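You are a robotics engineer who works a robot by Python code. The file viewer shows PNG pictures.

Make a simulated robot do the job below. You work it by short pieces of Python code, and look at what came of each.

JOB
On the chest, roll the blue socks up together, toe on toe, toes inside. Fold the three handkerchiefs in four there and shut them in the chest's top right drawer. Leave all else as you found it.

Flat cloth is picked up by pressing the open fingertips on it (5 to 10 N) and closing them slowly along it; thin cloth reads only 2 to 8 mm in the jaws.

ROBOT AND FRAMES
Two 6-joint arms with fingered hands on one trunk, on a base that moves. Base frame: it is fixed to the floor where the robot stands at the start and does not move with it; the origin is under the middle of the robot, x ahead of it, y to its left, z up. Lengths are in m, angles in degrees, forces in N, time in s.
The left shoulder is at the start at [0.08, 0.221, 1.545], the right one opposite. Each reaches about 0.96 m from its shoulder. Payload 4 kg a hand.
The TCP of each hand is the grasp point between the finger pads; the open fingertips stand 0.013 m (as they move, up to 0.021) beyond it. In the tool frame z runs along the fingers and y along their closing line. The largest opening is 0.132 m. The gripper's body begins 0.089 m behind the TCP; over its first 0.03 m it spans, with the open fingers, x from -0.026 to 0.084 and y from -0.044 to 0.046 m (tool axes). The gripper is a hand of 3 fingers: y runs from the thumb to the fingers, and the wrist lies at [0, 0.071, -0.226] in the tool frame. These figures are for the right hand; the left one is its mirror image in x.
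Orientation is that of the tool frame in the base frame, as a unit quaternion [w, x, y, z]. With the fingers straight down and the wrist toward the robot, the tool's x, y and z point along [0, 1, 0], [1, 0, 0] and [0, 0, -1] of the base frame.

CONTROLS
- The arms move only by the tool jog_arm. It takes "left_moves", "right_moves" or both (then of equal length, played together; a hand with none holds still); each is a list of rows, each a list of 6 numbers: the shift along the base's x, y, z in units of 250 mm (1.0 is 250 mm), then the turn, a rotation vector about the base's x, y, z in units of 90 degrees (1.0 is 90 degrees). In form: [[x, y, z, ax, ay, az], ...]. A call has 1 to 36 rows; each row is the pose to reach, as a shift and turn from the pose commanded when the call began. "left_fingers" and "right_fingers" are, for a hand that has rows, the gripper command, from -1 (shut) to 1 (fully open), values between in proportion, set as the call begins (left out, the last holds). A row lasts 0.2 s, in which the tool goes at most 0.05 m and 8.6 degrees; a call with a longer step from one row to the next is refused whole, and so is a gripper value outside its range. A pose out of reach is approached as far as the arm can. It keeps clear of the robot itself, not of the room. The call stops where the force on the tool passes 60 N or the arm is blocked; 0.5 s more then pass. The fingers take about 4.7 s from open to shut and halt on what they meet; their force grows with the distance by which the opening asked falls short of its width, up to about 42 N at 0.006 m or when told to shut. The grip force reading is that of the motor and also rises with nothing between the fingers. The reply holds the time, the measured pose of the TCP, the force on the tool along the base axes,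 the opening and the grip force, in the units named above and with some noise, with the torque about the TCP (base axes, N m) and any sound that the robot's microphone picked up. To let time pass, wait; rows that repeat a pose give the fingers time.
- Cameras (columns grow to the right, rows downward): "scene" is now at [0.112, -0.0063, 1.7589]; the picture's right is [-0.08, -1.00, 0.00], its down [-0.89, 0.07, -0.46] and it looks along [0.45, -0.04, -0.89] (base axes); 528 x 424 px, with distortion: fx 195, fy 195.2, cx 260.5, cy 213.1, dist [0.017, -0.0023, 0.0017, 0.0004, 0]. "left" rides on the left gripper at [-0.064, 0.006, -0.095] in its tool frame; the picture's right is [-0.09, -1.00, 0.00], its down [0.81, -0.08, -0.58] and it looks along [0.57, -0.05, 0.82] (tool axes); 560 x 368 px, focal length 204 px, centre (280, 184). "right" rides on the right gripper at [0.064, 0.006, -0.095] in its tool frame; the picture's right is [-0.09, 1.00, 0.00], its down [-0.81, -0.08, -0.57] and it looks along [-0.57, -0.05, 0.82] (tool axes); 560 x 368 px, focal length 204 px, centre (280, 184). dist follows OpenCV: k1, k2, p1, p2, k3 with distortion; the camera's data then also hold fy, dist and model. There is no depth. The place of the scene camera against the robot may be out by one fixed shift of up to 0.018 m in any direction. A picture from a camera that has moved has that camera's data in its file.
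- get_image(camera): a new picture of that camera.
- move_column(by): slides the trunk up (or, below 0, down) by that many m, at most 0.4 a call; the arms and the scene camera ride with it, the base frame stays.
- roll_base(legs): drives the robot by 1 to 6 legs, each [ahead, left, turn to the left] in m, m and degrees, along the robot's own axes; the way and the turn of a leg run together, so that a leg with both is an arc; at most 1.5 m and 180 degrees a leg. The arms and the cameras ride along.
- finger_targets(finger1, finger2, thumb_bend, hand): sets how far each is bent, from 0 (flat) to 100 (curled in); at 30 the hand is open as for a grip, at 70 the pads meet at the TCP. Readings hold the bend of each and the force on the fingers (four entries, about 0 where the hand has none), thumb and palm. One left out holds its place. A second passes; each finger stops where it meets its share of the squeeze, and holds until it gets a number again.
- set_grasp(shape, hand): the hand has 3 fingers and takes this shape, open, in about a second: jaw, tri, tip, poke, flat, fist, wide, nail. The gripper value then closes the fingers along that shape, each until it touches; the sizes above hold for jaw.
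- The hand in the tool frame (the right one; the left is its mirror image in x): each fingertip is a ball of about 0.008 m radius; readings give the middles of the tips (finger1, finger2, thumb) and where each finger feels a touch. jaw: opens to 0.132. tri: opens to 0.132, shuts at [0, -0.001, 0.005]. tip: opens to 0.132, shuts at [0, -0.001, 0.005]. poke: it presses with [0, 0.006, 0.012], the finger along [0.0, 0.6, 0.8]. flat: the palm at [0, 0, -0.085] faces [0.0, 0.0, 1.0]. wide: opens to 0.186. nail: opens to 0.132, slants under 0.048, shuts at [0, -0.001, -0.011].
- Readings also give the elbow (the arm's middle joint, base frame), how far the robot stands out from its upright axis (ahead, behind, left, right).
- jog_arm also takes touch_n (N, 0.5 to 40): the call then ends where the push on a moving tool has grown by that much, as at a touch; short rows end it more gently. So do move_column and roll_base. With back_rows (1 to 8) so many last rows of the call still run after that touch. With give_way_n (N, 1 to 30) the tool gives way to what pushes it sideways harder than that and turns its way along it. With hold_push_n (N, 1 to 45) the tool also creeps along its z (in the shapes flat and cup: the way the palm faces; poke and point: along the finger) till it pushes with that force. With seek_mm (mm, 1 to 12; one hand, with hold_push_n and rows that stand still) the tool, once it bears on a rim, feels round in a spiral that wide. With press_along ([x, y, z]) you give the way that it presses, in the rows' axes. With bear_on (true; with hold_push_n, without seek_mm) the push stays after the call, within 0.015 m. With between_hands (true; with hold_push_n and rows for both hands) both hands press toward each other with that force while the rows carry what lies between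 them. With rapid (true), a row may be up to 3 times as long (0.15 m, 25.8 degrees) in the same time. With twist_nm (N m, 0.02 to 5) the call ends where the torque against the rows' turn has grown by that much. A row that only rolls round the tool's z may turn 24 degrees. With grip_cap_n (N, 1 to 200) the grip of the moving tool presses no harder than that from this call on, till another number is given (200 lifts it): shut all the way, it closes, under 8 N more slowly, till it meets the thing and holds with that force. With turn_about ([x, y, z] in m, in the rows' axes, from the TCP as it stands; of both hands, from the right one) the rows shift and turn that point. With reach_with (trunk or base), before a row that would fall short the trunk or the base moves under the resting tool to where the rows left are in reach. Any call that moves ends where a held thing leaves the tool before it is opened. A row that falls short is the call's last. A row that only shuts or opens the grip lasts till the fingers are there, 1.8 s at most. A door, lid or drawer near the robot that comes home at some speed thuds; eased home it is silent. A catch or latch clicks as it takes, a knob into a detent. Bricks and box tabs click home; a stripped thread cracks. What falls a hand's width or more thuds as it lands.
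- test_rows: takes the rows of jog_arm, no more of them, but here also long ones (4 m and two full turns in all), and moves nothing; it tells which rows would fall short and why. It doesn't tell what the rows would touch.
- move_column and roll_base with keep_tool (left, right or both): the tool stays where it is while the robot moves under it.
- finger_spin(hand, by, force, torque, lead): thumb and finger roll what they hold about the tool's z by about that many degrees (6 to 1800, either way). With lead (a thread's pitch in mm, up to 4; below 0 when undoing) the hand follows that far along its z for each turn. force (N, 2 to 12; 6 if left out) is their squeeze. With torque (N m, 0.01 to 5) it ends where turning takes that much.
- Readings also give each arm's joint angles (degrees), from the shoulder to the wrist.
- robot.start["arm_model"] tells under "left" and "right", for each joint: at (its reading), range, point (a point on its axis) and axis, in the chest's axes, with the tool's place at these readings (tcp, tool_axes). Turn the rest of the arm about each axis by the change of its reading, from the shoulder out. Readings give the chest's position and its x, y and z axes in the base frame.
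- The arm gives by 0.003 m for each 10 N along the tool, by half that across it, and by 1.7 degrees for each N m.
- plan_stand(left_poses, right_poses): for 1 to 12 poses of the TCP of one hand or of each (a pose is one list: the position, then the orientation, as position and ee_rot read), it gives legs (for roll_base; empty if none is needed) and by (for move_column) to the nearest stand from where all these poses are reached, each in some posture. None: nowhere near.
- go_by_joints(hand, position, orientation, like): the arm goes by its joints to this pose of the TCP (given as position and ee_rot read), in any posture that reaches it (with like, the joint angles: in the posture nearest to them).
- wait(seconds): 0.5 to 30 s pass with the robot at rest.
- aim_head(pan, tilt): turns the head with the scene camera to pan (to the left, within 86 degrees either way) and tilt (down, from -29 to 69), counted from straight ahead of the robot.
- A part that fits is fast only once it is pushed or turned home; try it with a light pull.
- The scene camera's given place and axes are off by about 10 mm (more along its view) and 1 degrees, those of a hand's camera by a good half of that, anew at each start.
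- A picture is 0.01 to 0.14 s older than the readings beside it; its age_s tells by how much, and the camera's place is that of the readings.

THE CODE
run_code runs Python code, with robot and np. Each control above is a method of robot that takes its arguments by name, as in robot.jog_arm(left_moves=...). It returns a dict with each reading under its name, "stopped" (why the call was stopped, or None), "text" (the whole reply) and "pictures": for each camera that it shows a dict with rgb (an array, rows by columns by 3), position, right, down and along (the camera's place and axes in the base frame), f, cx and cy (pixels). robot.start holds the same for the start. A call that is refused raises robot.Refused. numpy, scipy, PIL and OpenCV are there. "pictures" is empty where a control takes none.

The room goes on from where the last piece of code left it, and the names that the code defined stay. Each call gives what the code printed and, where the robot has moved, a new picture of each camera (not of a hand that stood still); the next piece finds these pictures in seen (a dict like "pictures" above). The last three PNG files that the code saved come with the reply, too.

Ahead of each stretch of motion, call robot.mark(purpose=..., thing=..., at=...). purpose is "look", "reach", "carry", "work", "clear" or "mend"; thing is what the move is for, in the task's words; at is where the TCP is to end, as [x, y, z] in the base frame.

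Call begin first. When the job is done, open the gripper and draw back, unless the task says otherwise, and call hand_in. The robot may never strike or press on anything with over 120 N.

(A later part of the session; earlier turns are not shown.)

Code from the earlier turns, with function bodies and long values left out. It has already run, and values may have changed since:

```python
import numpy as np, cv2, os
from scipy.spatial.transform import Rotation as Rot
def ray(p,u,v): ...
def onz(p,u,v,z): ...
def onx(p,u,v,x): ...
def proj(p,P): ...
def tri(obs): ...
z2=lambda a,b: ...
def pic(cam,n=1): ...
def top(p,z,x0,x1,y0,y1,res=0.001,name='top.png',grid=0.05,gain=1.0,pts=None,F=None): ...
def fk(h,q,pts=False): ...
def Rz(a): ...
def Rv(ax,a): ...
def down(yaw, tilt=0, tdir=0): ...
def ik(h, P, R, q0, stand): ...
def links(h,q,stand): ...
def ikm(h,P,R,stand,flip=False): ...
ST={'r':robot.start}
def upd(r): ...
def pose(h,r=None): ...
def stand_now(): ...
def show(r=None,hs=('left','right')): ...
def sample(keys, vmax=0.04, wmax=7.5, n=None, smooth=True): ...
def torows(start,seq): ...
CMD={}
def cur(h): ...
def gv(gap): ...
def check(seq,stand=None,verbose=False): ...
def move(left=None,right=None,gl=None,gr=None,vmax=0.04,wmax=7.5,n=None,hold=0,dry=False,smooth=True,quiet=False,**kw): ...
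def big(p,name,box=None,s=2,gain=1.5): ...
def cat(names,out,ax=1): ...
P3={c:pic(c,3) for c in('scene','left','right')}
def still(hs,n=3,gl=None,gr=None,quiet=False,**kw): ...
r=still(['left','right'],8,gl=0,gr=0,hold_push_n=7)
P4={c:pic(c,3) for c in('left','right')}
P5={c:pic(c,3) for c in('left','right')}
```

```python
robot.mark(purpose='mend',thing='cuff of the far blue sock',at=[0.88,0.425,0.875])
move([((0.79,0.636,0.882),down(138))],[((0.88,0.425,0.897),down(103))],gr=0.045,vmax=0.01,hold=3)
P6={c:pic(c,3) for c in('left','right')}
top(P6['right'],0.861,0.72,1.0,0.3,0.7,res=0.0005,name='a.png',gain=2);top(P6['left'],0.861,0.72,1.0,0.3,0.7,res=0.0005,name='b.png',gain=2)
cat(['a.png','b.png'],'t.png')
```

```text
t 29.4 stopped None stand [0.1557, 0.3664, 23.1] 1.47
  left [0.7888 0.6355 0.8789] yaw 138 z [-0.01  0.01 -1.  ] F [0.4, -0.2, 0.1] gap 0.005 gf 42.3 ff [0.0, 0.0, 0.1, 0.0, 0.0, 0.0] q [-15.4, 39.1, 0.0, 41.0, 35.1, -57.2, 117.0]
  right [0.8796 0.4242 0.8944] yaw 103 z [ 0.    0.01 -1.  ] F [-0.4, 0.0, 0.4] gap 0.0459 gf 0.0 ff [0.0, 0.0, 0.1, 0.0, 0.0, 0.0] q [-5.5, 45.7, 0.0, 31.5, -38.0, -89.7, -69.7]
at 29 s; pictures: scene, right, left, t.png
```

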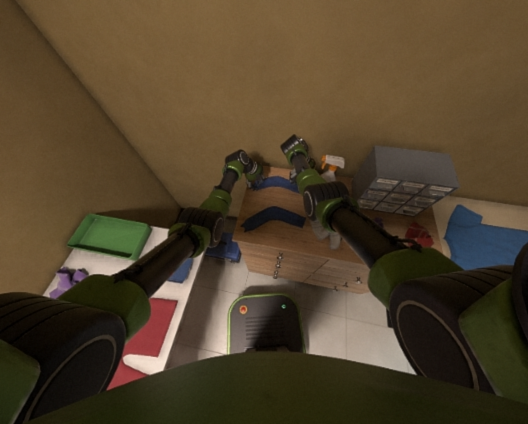

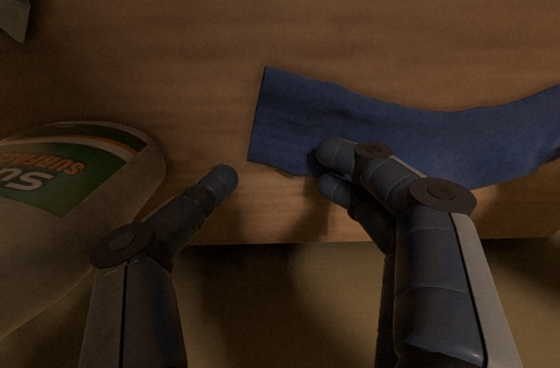

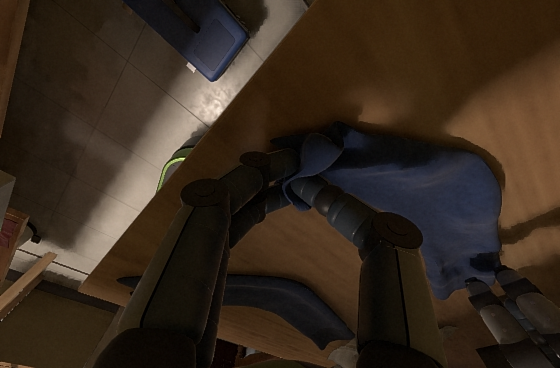

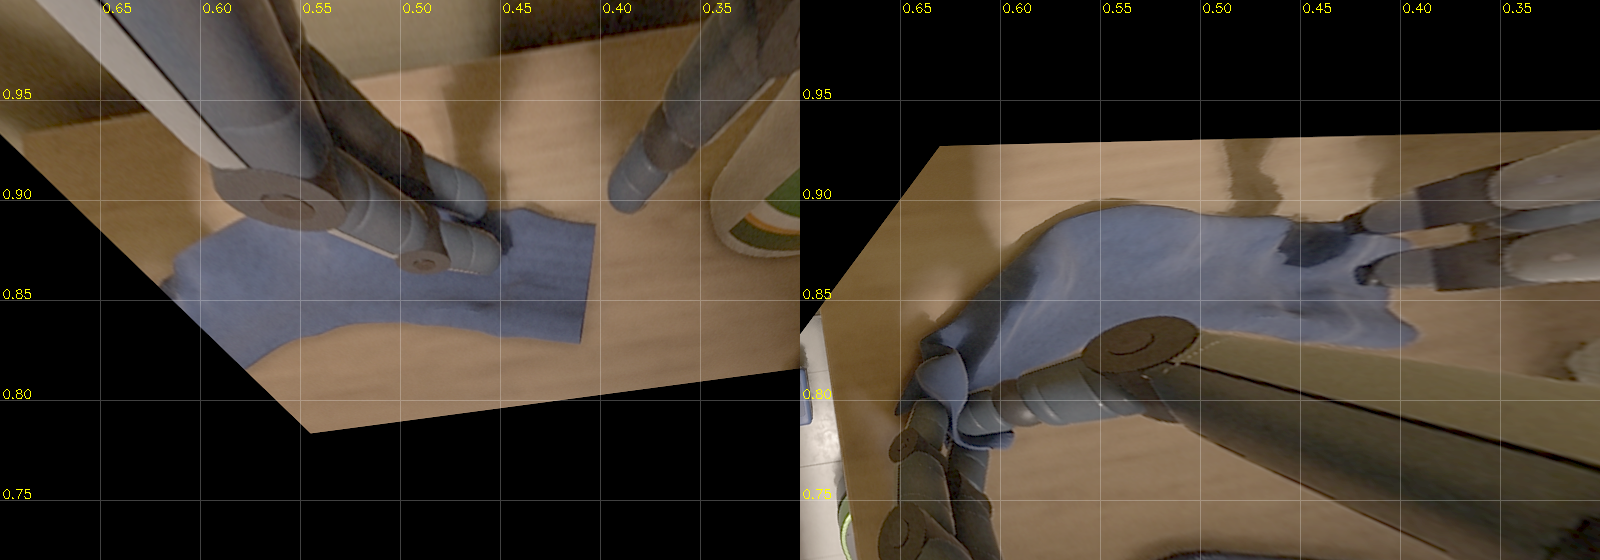

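```python
def cur(h):
    P,R=pose(h); r=ST['r']
    F=np.array(r.get(h+'_mean force',r[h+'_wrist_force']),float)
    if np.linalg.norm(F)>2.0:
        z=R[:,2]; Fa=(F@z)*z
        Pc=P-(Fa*0.0003+(F-Fa)*0.00015)
    else: Pc=P
    if h in CMD and np.linalg.norm(CMD[h][0]-Pc)<0.002 and np.degrees(Rot.from_matrix(CMD[h][1]@R.T).magnitude())<0.8: return CMD[h]
    return Pc,R
move(None,[((0.858,0.432,0.880),down(94))],gr=0.04,vmax=0.015)
still(['right'],3,hold_push_n=8)
move([((0.793,0.612,0.881),down(138))],None,vmax=0.015)
r=still(['right'],6,gr=0,hold_push_n=8,grip_cap_n=20)
print(r['right_fingertips'])
P7={c:pic(c,3) for c in('left','right')}
big(P7['left'],'a.png',(150,60,560,330),2,2);big(P7['right'],'b.png',(100,40,510,310),2,2);cat(['a.png','b.png'],'t.png')
```

```text
t 30.4 stopped None stand [0.1557, 0.3664, 23.1] 1.47
  right [0.8585 0.4322 0.8799] yaw 94 z [ 0.   -0.01 -1.  ] F [-0.3, 0.2, 0.6] gap 0.0395 gf 0.1 ff [0.0, 0.0, 0.1, 0.1, 0.1, 0.0] q [-6.9, 46.8, 0.0, 26.7, -35.7, -92.8, -59.8]
t 31.7 stopped None stand [0.1556, 0.3664, 23.1] 1.4701
  right [0.8599 0.434  0.8749] yaw 94 z [-0.  0. -1.] F [-3.2, -0.4, 12.1] gap 0.04 gf 0.0 ff [0.1, 0.0, 0.0, 0.0, 0.0, 0.1] q [-6.8, 51.1, 0.0, 17.1, -35.3, -88.2, -56.9]
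t 33.6 stopped None stand [0.1557, 0.3664, 23.1] 1.4704
  left [0.7937 0.6125 0.8799] yaw 138 z [-0. -0. -1.] F [-0.3, 0.1, -0.1] gap 0.005 gf 41.9 ff [0.0, 0.0, 0.0, 0.0, 0.1, 0.0] q [-17.4, 40.5, 0.0, 38.4, 35.6, -55.3, 117.4]
t 37.0 stopped None stand [0.1557, 0.3664, 23.1] 1.4703
  right [0.86   0.434  0.8759] yaw 94 z [ 0. -0. -1.] F [0.0, 1.0, 7.6] gap 0.0 gf 20.0 ff [0.1, 0.1, 0.1, 0.0, 0.0, 0.0] q [-6.9, 50.0, 0.0, 19.7, -35.5, -89.5, -57.4]
[[0.0123, 0.0074, 0.0059], [-0.0117, 0.0082, 0.0049], [-0.0008, -0.0052, 0.0042]]
at 37 s; pictures: scene, right, left, t.png
```

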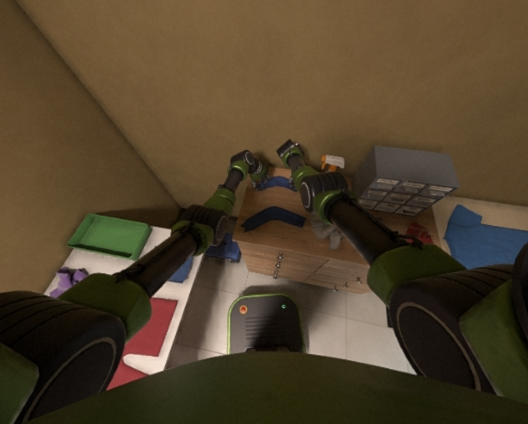

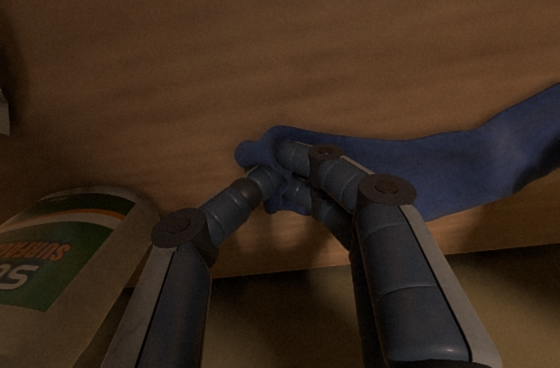

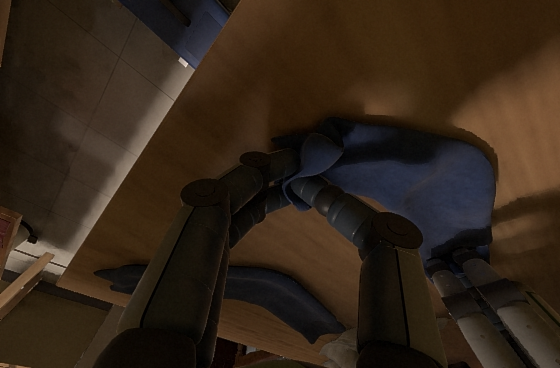

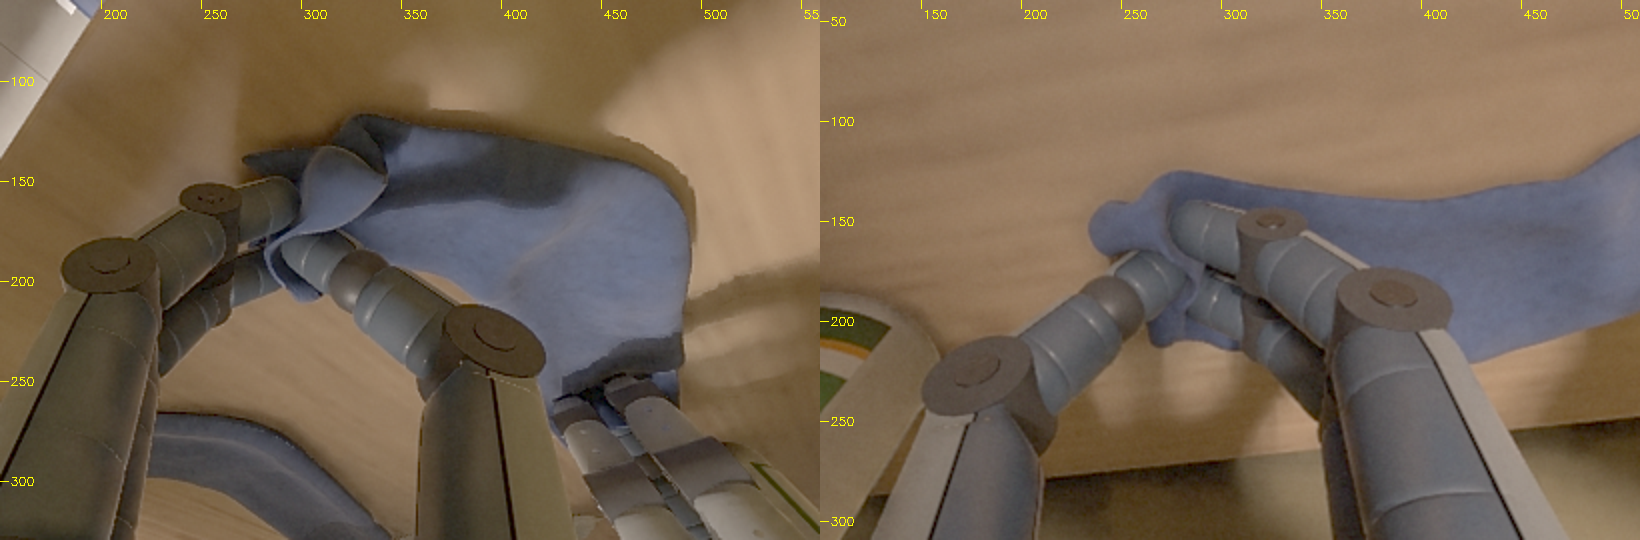

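```python
robot.mark(purpose='carry',thing='far blue sock onto the near sock',at=[0.597,0.577,0.88])
Lk=[((0.78,0.607,0.925),down(138,4,180)),((0.70,0.592,0.945),down(138,8,180)),((0.622,0.580,0.925),down(138,8,180))]
Rk=[((0.85,0.426,0.925),down(94,6,180)),((0.785,0.411,0.945),down(94,14,180)),((0.708,0.399,0.925),down(94,14,180))]
move(Lk,Rk,vmax=0.028,dry=True)
move(Lk,Rk,vmax=0.028)
P8={c:pic(c,3) for c in('left','right','scene')}
big(P8['left'],'a.png',(150,30,560,330),2,2);big(P8['right'],'b.png',(150,30,560,330),2,2);cat(['a.png','b.png'],'t.png')
```

```text
left rows 9 max err 0.0000 at 4 end err 0.0000 min [-19.   3.   0.  47.  30. -69. 121.] max [-18.  37.   0. 101.  34. -59. 130.] elbow [0.198  0.605  1.0978]
right rows 9 max err 0.0000 at 2 end err 0.0000 min [ -16.    8.    0.   38.  -44. -113.  -67.] max [ -7.  42.   0.  95. -37. -97. -62.] elbow [0.3851 0.2516 1.1044]
every row is in reach
left fingertips at the last pose, as now bent (base frame): [[0.632, 0.586, 0.923], [0.615, 0.569, 0.923], [0.632, 0.57, 0.926]]
right fingertips at the last pose, as now bent (base frame): [[0.695, 0.403, 0.916], [0.718, 0.406, 0.922], [0.707, 0.392, 0.919]]
t 40.4 stopped None stand [0.1557, 0.3664, 23.1] 1.4703
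  left [0.6219 0.5799 0.9256] yaw 138 z [ 0.13 -0.   -0.99] F [0.1, -0.2, -0.2] gap 0.005 gf 41.9 ff [0.0, 0.0, 0.0, 0.0, 0.0, 0.1] q [-19.3, 2.6, 0.0, 101.4, 30.2, -68.5, 130.2]
  right [0.7054 0.3966 0.9243] yaw 94 z [ 0.24 -0.01 -0.97] F [-0.3, 0.6, 0.3] gap 0.0 gf 19.7 ff [0.0, 0.1, 0.0, 0.0, 0.0, 0.0] q [-16.5, 7.5, 0.0, 95.4, -44.2, -113.3, -63.7]
at 40 s; pictures: scene, right, left, t.png
```

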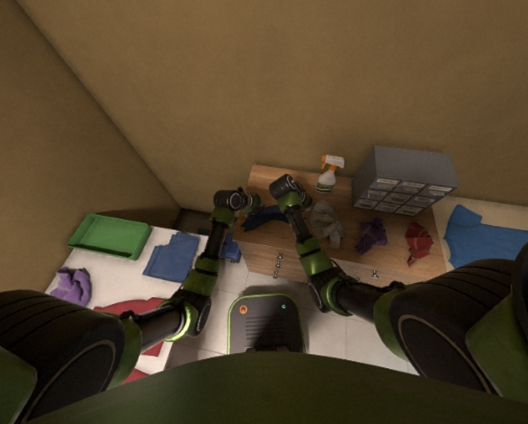

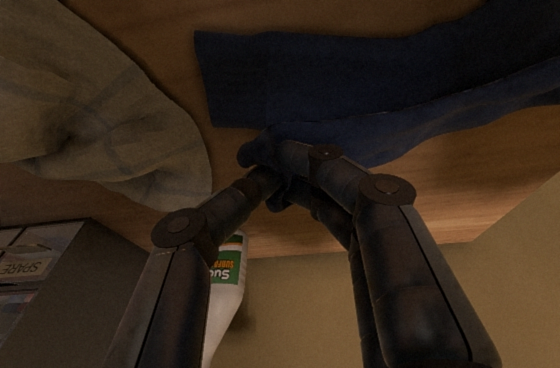

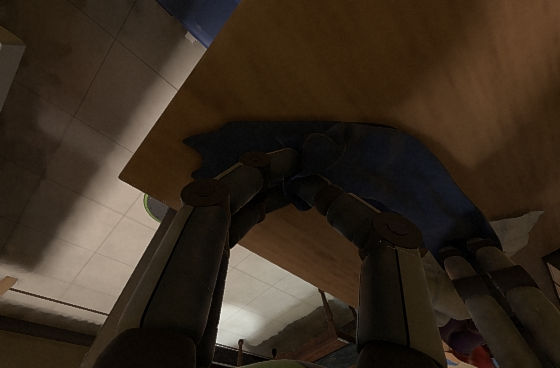

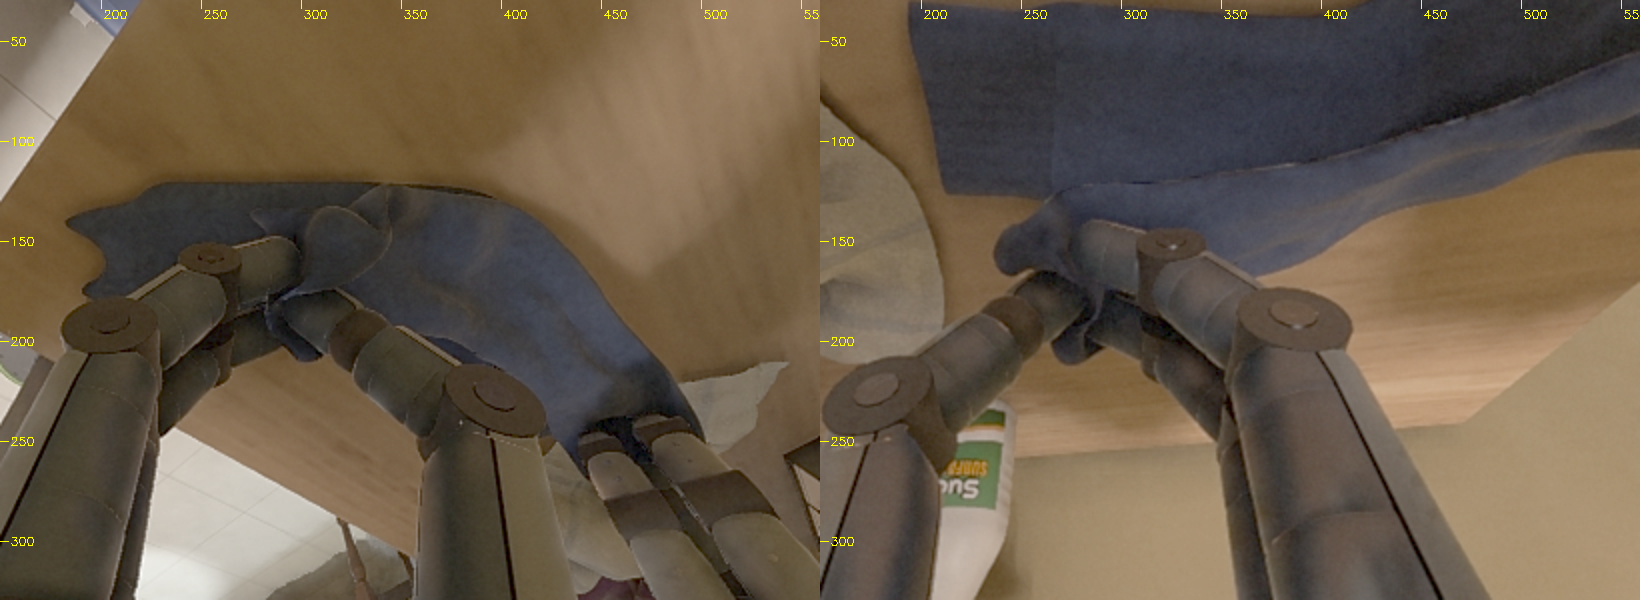

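```python
NEAR=np.array([(0.566,0.627),(0.60,0.617),(0.705,0.53),(0.72,0.50),(0.707,0.346),(0.651,0.349),(0.65,0.47),(0.635,0.505),(0.555,0.575),(0.545,0.601),(0.563,0.607)])
def over(p,poly,z,col=(0,255,0)):
    q=dict(p); im=p['rgb'].copy(); uv=proj(p,np.c_[poly,np.full(len(poly),z)])
    cv2.polylines(im,[(uv*16).astype(np.int32)],True,col,1,cv2.LINE_AA,4); q['rgb']=im; return q
big(over(P8['left'],NEAR,0.861,(0,90,0)),'a.png',(150,60,560,300),2,2.4);big(over(P8['right'],NEAR,0.861,(0,90,0)),'b.png',(150,0,560,240),2,2.4);cat(['a.png','b.png'],'t.png')
big(P8['scene'],'s.png',(230,180,320,250),10,1.8)
```

```text
at 40 s; pictures: t.png, s.png
```

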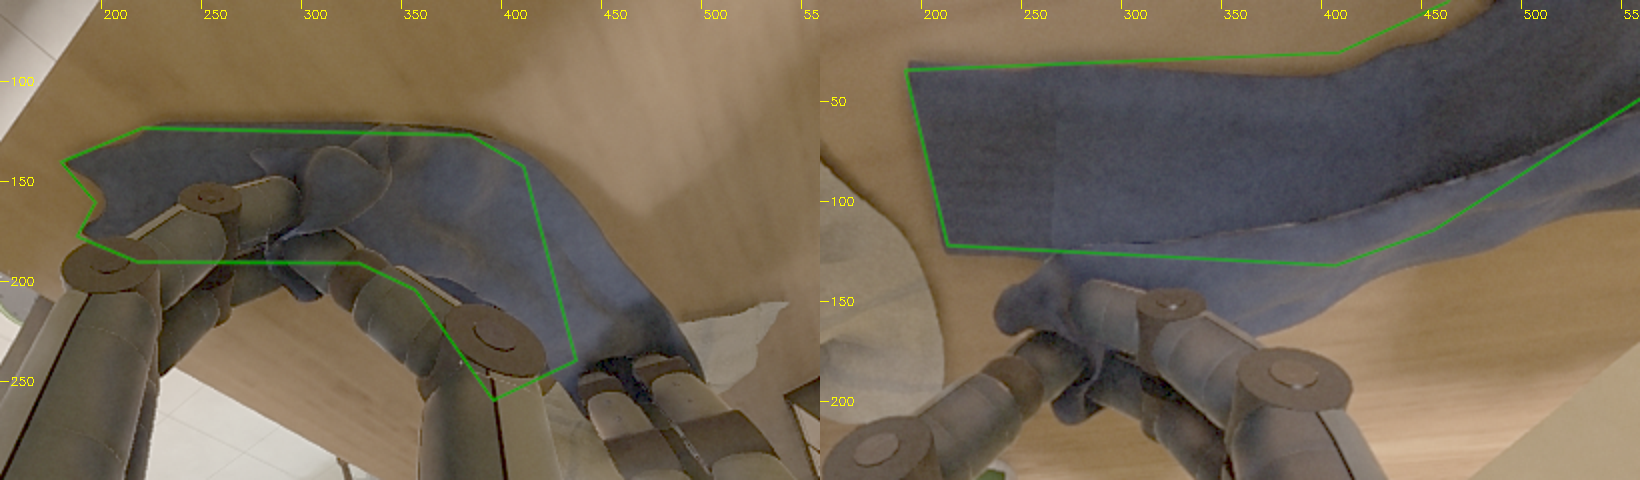

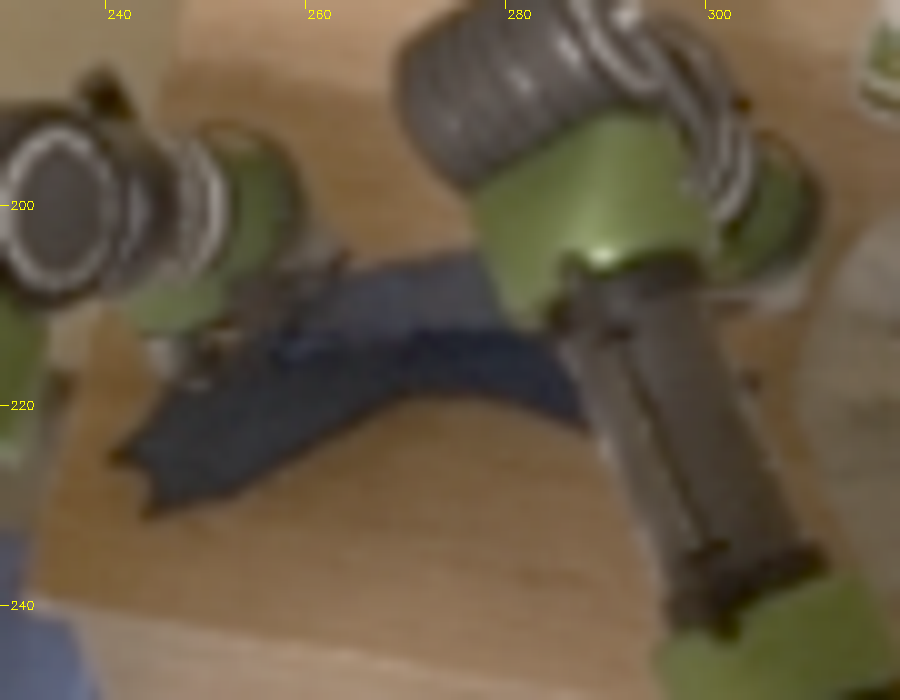

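```python
Lk=[((0.607,0.578,0.902),down(138,5,180)),((0.596,0.578,0.882),down(138))]
Rk=[((0.693,0.397,0.902),down(94,10,180)),((0.682,0.396,0.882),down(94,4,180))]
move(Lk,Rk,vmax=0.012,dry=True)
move(Lk,Rk,vmax=0.012)
P9={c:pic(c,3) for c in('left','right','scene')}
big(over(P9['left'],NEAR,0.861,(0,90,0)),'a.png',(150,60,560,300),2,2.4);big(over(P9['right'],NEAR,0.861,(0,90,0)),'b.png',(150,40,560,280),2,2.4);cat(['a.png','b.png'],'t.png')
big(P9['scene'],'s.png',(230,180,320,250),10,1.8)
```

```text
left rows 5 max err 0.0000 at 3 end err 0.0000 min [-20.   2.   0.  95.  29. -70. 130.] max [-19.   3.   0. 100.  30. -68. 131.] elbow [0.2002 0.6043 1.0983]
right rows 5 max err 0.0000 at 4 end err 0.0000 min [ -16.    8.    0.   87.  -43. -114.  -65.] max [ -15.    9.    0.   94.  -38. -113.  -63.] elbow [0.3909 0.2537 1.1062]
every row is in reach
left fingertips at the last pose, as now bent (base frame): [[0.606, 0.584, 0.879], [0.59, 0.566, 0.881], [0.606, 0.568, 0.882]]
right fingertips at the last pose, as now bent (base frame): [[0.67, 0.402, 0.876], [0.694, 0.405, 0.878], [0.683, 0.391, 0.877]]
t 41.9 stopped None stand [0.1557, 0.3664, 23.1] 1.4703
  left [0.5952 0.5775 0.8826] yaw 138 z [ 0. -0. -1.] F [0.3, -0.4, 0.4] gap 0.005 gf 42.0 ff [0.1, 0.0, 0.1, 0.1, 0.1, 0.0] q [-19.6, 2.6, 0.0, 95.6, 29.2, -70.1, 131.6]
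  right [0.6823 0.3962 0.8823] yaw 94 z [ 0.07  0.01 -1.  ] F [0.2, -0.1, 0.8] gap 0.0 gf 20.1 ff [0.0, 0.1, 0.0, 0.1, 0.0, 0.0] q [-15.0, 8.6, 0.0, 88.3, -37.8, -113.8, -64.6]
at 42 s; pictures: scene, right, left, t.png, s.png
```

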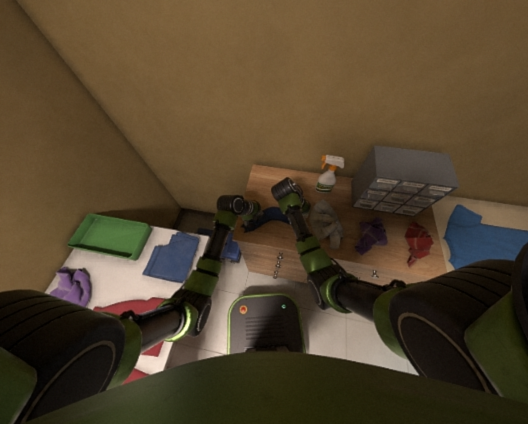

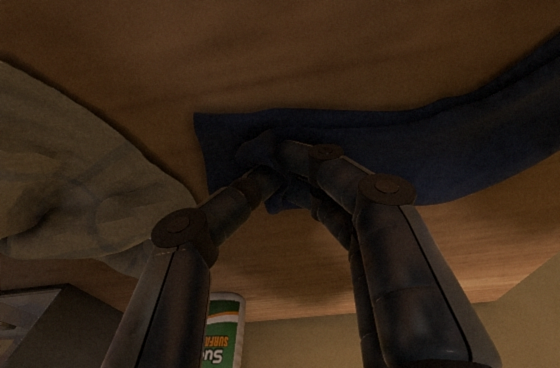

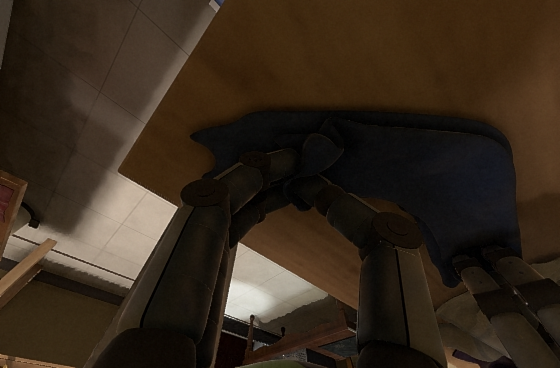

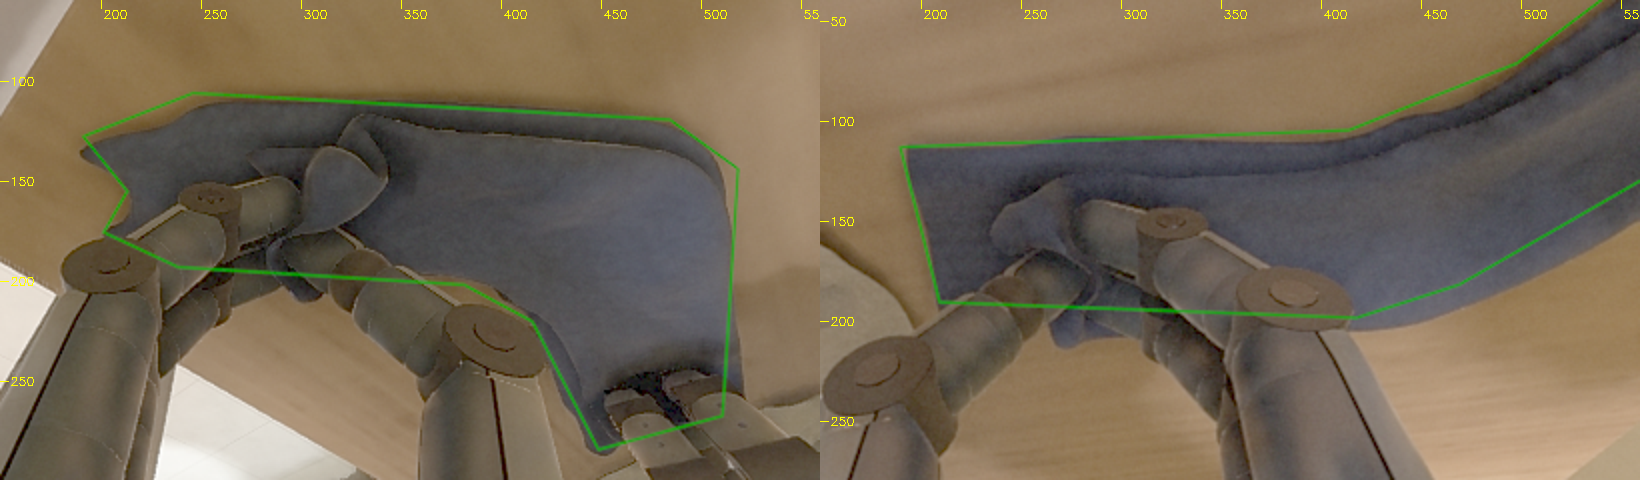

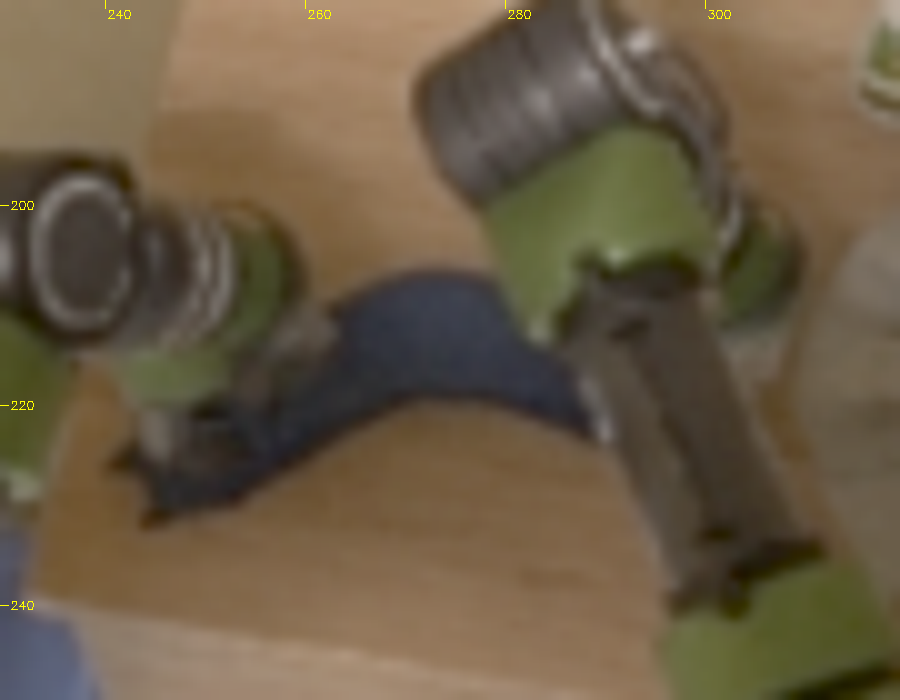

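```python
robot.mark(purpose='clear',thing='blue socks',at=[0.578,0.594,0.905])
Lk=[((0.581,0.591,0.882),down(138)),((0.578,0.594,0.905),down(138))]
Rk=[((0.681,0.376,0.882),down(94,4,180)),((0.68,0.374,0.905),down(96,8,180))]
move(Lk,Rk,gl=0.045,gr=0.045,vmax=0.005)
PB={c:pic(c,4) for c in('left','right','scene')}
big(PB['left'],'a.png',(150,60,560,300),2,2.4);big(PB['right'],'b.png',(150,40,560,280),2,2.4);cat(['a.png','b.png'],'t.png')
top(PB['right'],0.864,0.5,0.78,0.3,0.68,res=0.0005,name='a.png',gain=2.4);top(PB['left'],0.864,0.5,0.78,0.3,0.68,res=0.0005,name='b.png',gain=2.4)
cat(['a.png','b.png'],'u.png')
```

```text
t 44.3 stopped None stand [0.1557, 0.3664, 23.1] 1.4703
  left [0.5777 0.594  0.9053] yaw 138 z [ 0. -0. -1.] F [-0.1, 0.4, -0.4] gap 0.0454 gf 0.1 ff [0.0, 0.0, 0.0, 0.1, 0.0, 0.1] q [-17.0, 0.4, 0.0, 101.9, 29.8, -74.9, 131.3]
  right [0.6801 0.374  0.9048] yaw 96 z [ 0.14  0.   -0.99] F [-0.4, -0.1, -0.1] gap 0.0451 gf 0.2 ff [0.1, 0.0, 0.1, 0.1, 0.0, 0.1] q [-14.4, 4.3, 0.0, 96.8, -41.6, -113.0, -68.2]
at 44 s; pictures: scene, right, left, t.png, u.png
```

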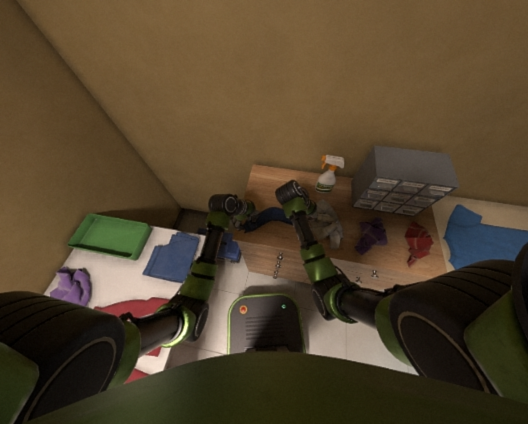

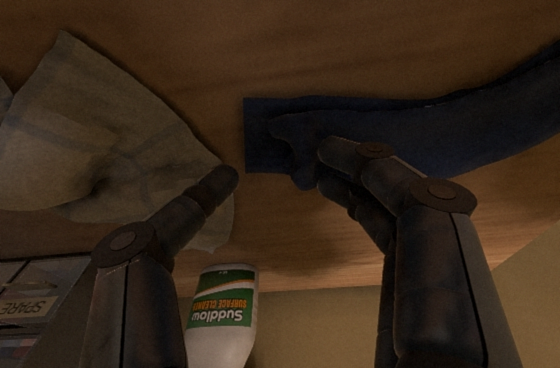

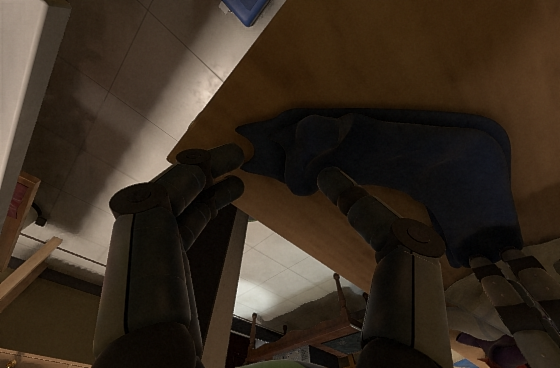

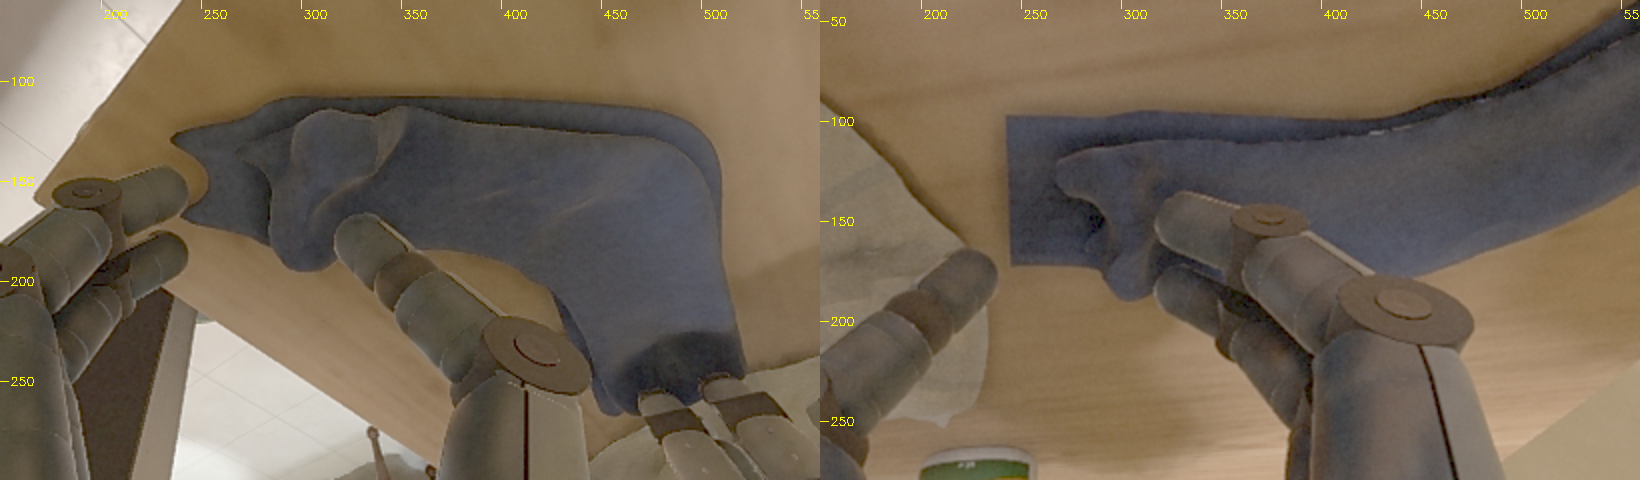

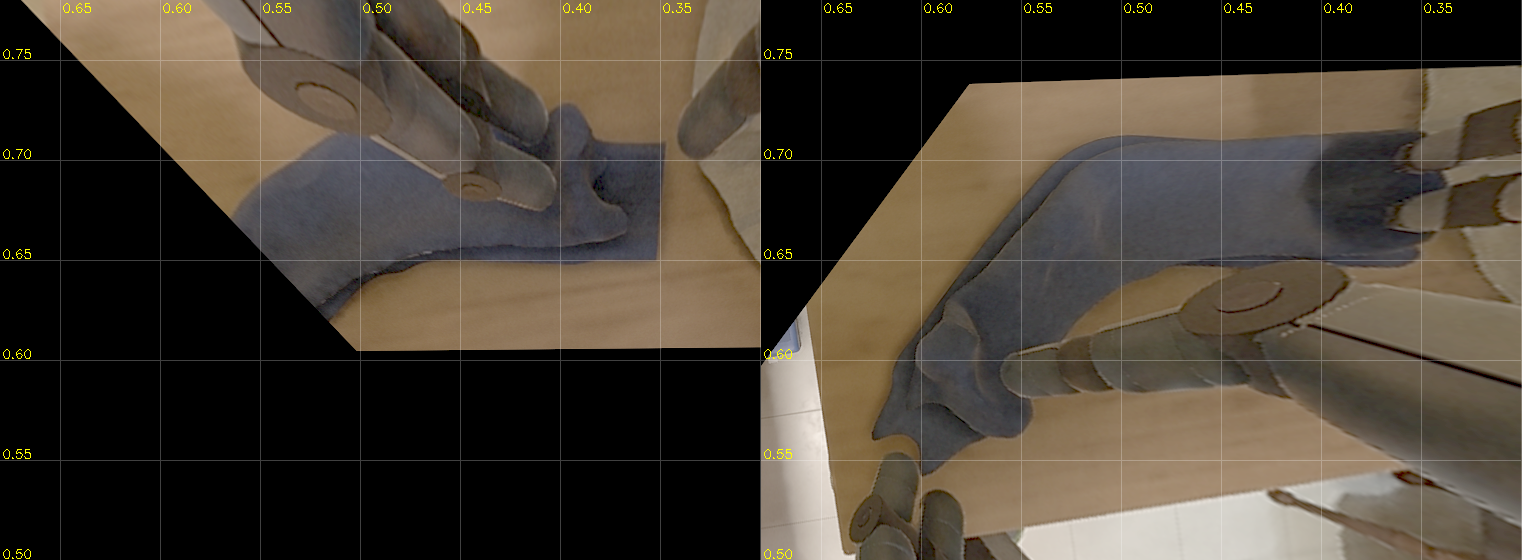

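```python
upd(robot.wait(seconds=2))
PC={c:pic(c,8) for c in('left','right')}
big(PB['left'],'a.png',(220,85,400,205),4.5,2.6);big(PC['left'],'b.png',(220,85,400,205),4.5,2.6);cat(['a.png','b.png'],'t.png')
big(PB['right'],'a.png',(220,85,400,205),4.5,2.6);big(PC['right'],'b.png',(220,85,400,205),4.5,2.6);cat(['a.png','b.png'],'u.png')
```

```text
at 46 s; pictures: scene, t.png, u.png
```

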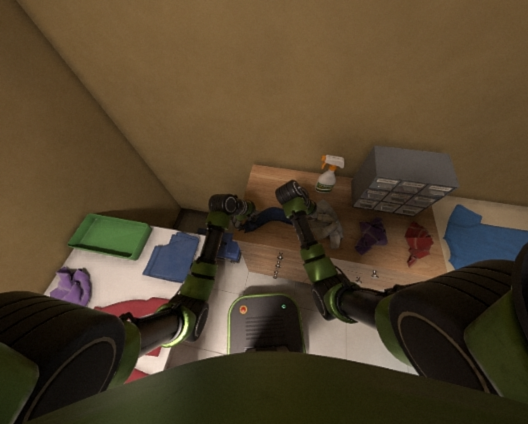

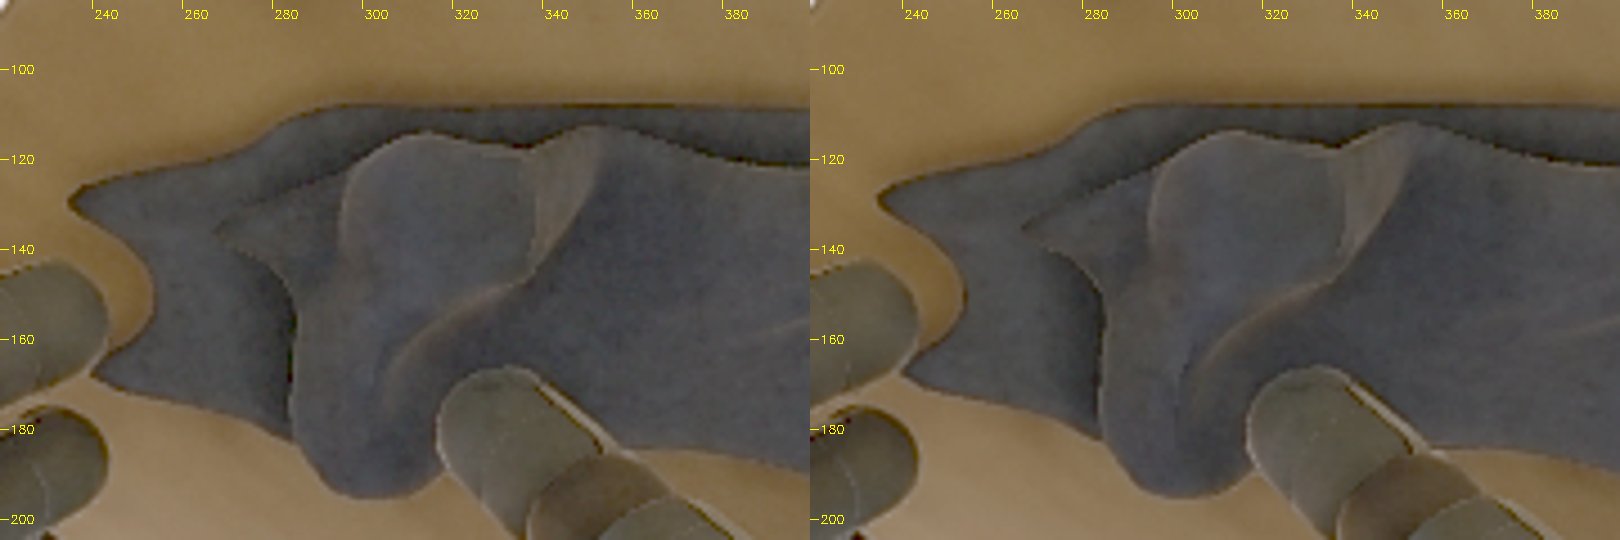

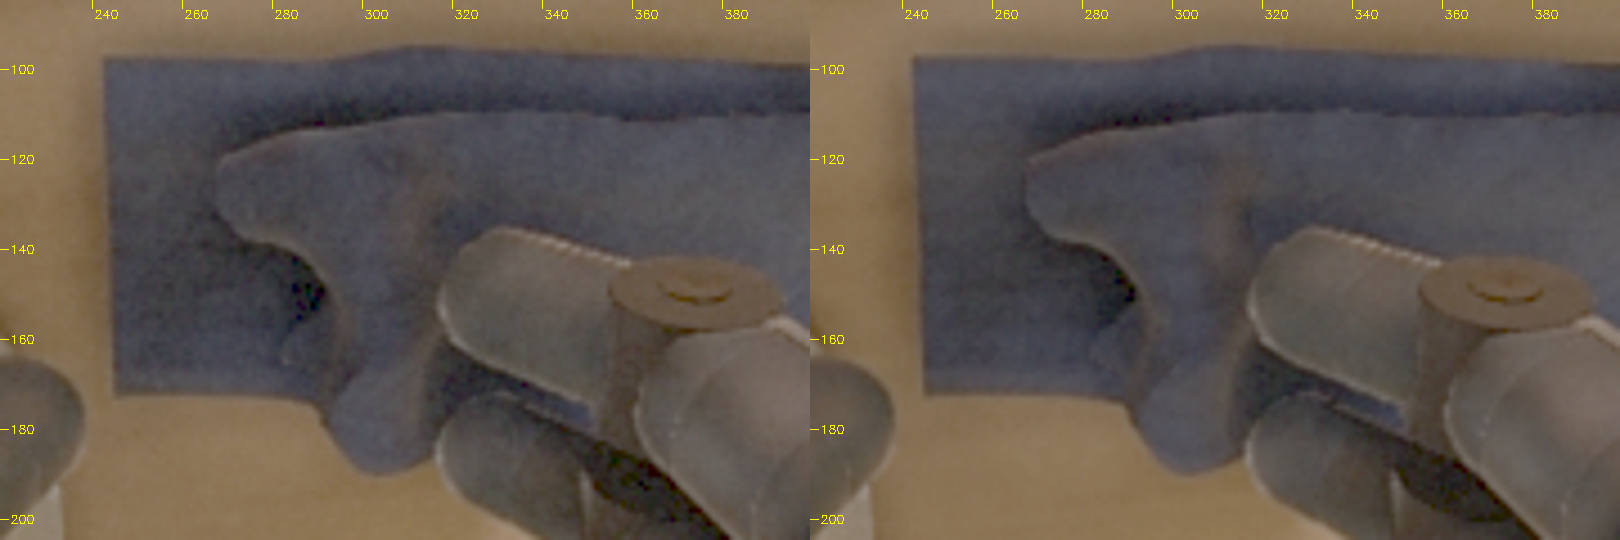

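```python
fd=np.array([0.743,-0.669,0]);td=np.array([0.669,0.743,0]);O=np.array([0.553,0.611,0])
def ft(s,t,z): return O+s*fd+t*td+np.array([0,0,z])
robot.mark(purpose='work',thing='smooth the toe and cuff of the upper sock',at=list(ft(0.043,-0.002,0.879)))
Lk=[(ft(0.052,-0.002,0.905),down(138)),(ft(0.0565,-0.002,0.895),down(138)),(ft(0.0565,-0.002,0.8825),down(138))]
Rk=[((0.683,0.412,0.908),down(94,8,180)),((0.684,0.432,0.897),down(94,5,180)),((0.684,0.43,0.8835),down(94,3,180))]
move(Lk,Rk,gl=0.035,gr=0.006,vmax=0.012)
r=still(['left'],3,hold_push_n=3)
PD=pic('left',3)
P,R=cur('left')
move([(P-0.0135*fd,R)],[((0.68,0.36,0.8825),down(94,3,180))],gl=0.062,n=5,hold=1)
PE={c:pic(c,4) for c in('left','right')}
big(PD,'a.png',(200,85,400,225),4,2.6);big(PE['left'],'b.png',(200,85,400,225),4,2.6);cat(['a.png','b.png'],'t.png')
big(PE['right'],'u.png',(200,65,460,225),4,2.6)
```

```text
t 47.7 stopped None stand [0.1557, 0.3664, 23.1] 1.4703
  left [0.5911 0.5732 0.9046] yaw 138 z [ 0. -0. -1.] F [-0.2, 0.1, -0.2] gap 0.0347 gf 0.0 ff [0.0, 0.1, 0.0, 0.0, 0.1, 0.0] q [-20.2, 2.2, 0.0, 99.8, 28.3, -73.1, 134.0]
  right [0.6835 0.4057 0.9067] yaw 95 z [ 0.14  0.01 -0.99] F [-0.2, -0.1, 0.1] gap 0.007 gf 0.1 ff [0.1, 0.0, 0.1, 0.0, 0.0, 0.0] q [-17.3, 7.7, 0.0, 93.1, -40.5, -115.0, -64.3]
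  * right hand out of reach, approached as far as the arm can: row 4 (row 4: joint 5 at its end (1 is at the shoulder); short by 0.012 m and 1.0 degrees)
t 48.6 stopped None stand [0.1557, 0.3664, 23.1] 1.4703
  left [0.5912 0.5733 0.9014] yaw 138 z [ 0. -0. -1.] F [-0.3, -0.5, 0.2] gap 0.0347 gf 0.0 ff [0.0, 0.0, 0.0, 0.0, 0.1, 0.0] q [-20.2, 2.2, 0.0, 99.3, 28.4, -72.7, 133.7]
t 50.2 stopped None stand [0.1557, 0.3664, 23.1] 1.4703
  left [0.5812 0.582  0.9009] yaw 138 z [ 0. -0. -1.] F [-0.2, -0.1, -0.1] gap 0.0616 gf 0.1 ff [0.0, 0.1, 0.0, 0.0, 0.0, 0.0] q [-18.8, 0.7, 0.0, 100.8, 29.1, -73.4, 132.5]
  right [0.6798 0.3598 0.8829] yaw 94 z [ 0.05 -0.   -1.  ] F [0.0, 0.6, 0.6] gap 0.0062 gf 0.0 ff [0.0, 0.1, 0.0, 0.1, 0.0, 0.0] q [-11.2, 5.6, 0.0, 92.0, -39.0, -112.9, -69.2]
at 50 s; pictures: scene, right, left, t.png, u.png
```

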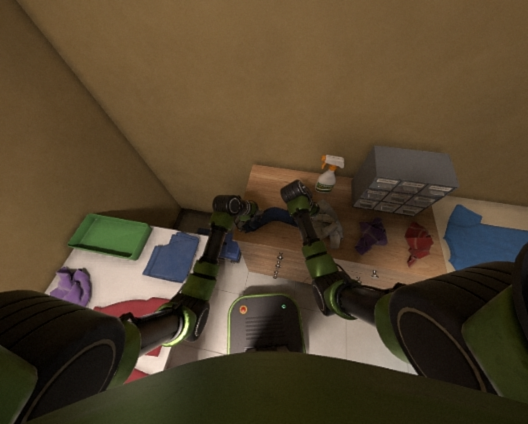

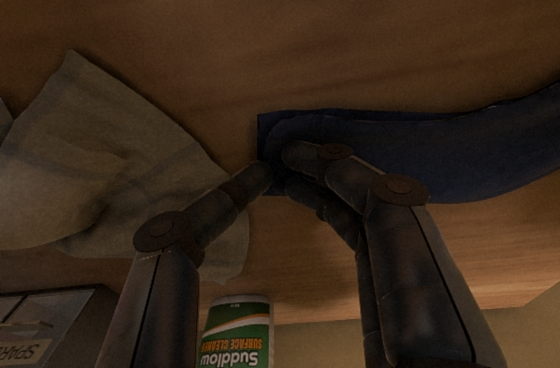

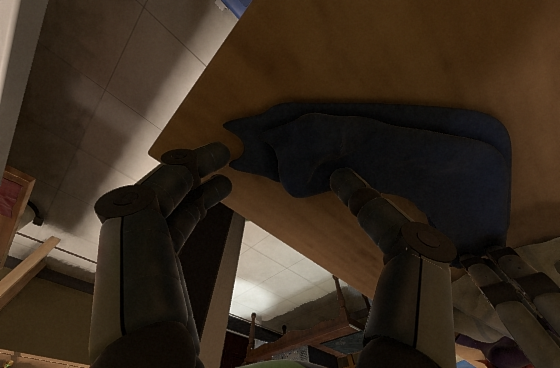

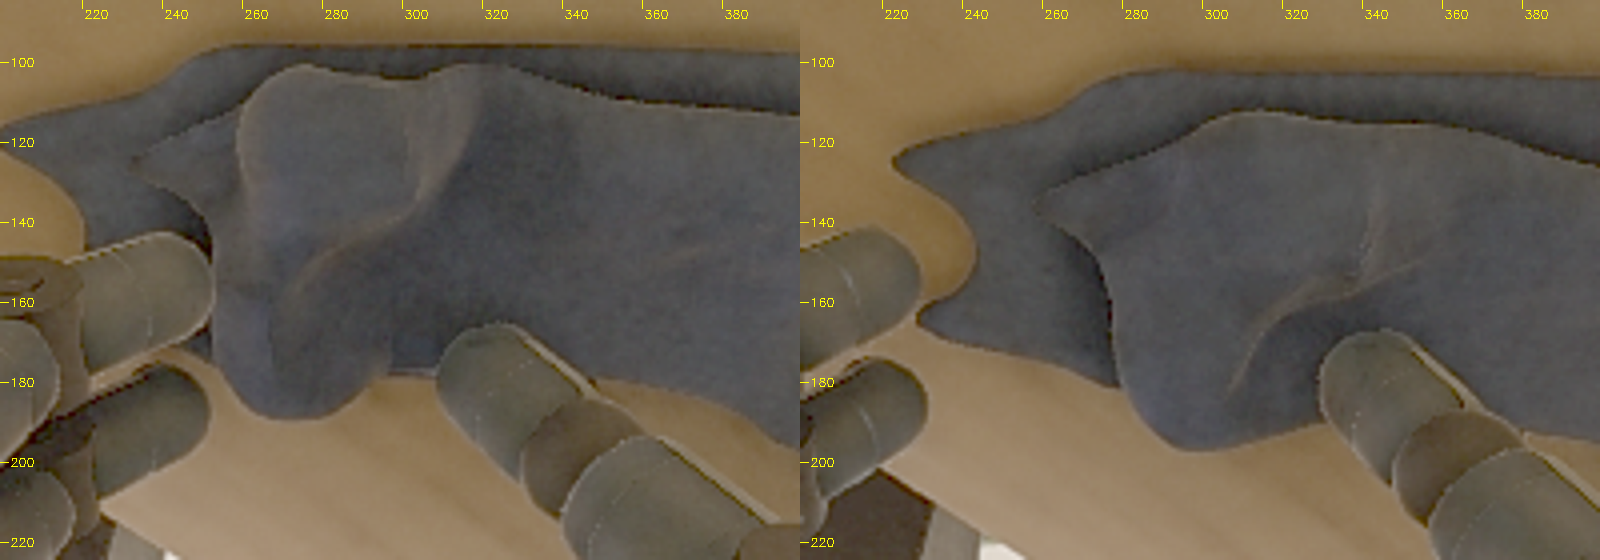

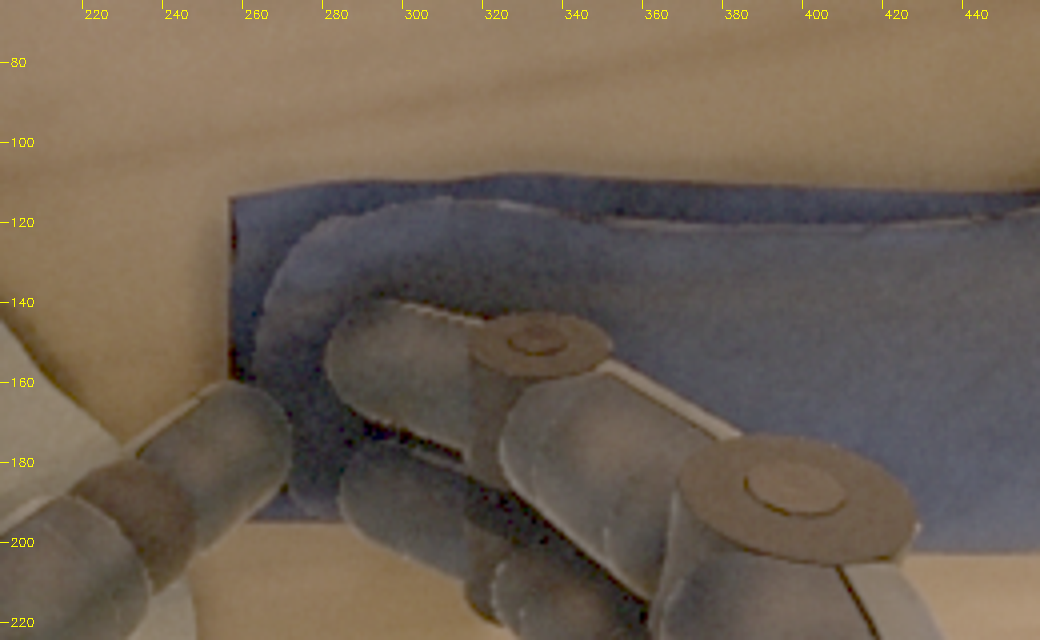

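```python
_move=move
def move(*a,**k):
    r=_move(*a,**k)
    if not k.get('dry') and 'out of reach' in r['text']:
        CMD.clear()
        if not k.get('quiet'): pass
        raise RuntimeError('fell short: '+[l for l in r['text'].split('\n') if 'out of reach' in l][0])
    return r
FT=lambda P: O+P[:,:1]*td+(-P[:,1:2])*fd+np.c_[np.zeros((len(P),2)),P[:,2]]
def topf(p,z,name,s0=-0.02,s1=0.2,t=0.06,gain=2.5,res=0.00027): return top(p,z,-t,t,-s1,-s0,res=res,name=name,grid=0.02,gain=gain,F=FT)
topf(PE['left'],0.862,'a.png');topf(PE['left'],0.868,'b.png');cat(['a.png','b.png'],'t.png')
top(PE['right'],0.864,0.5,0.78,0.3,0.68,res=0.0005,name='a.png',gain=2.4);top(PE['left'],0.864,0.5,0.78,0.3,0.68,res=0.0005,name='b.png',gain=2.4)
cat(['a.png','b.png'],'u.png')
print(tri([(PD,233,124),(PC['left'],266,135)]))
print(tri([(PD,199,116),(PC['left'],234,129)]))
```

```text
(array([0.5734, 0.6062, 0.8558]), [np.float64(0.0006359423017993104), np.float64(0.0006359423017993932)])
(array([0.5579, 0.6238, 0.8554]), [np.float64(0.001152913592872181), np.float64(0.0011529135928722344)])
at 50 s; pictures: t.png, u.png
```

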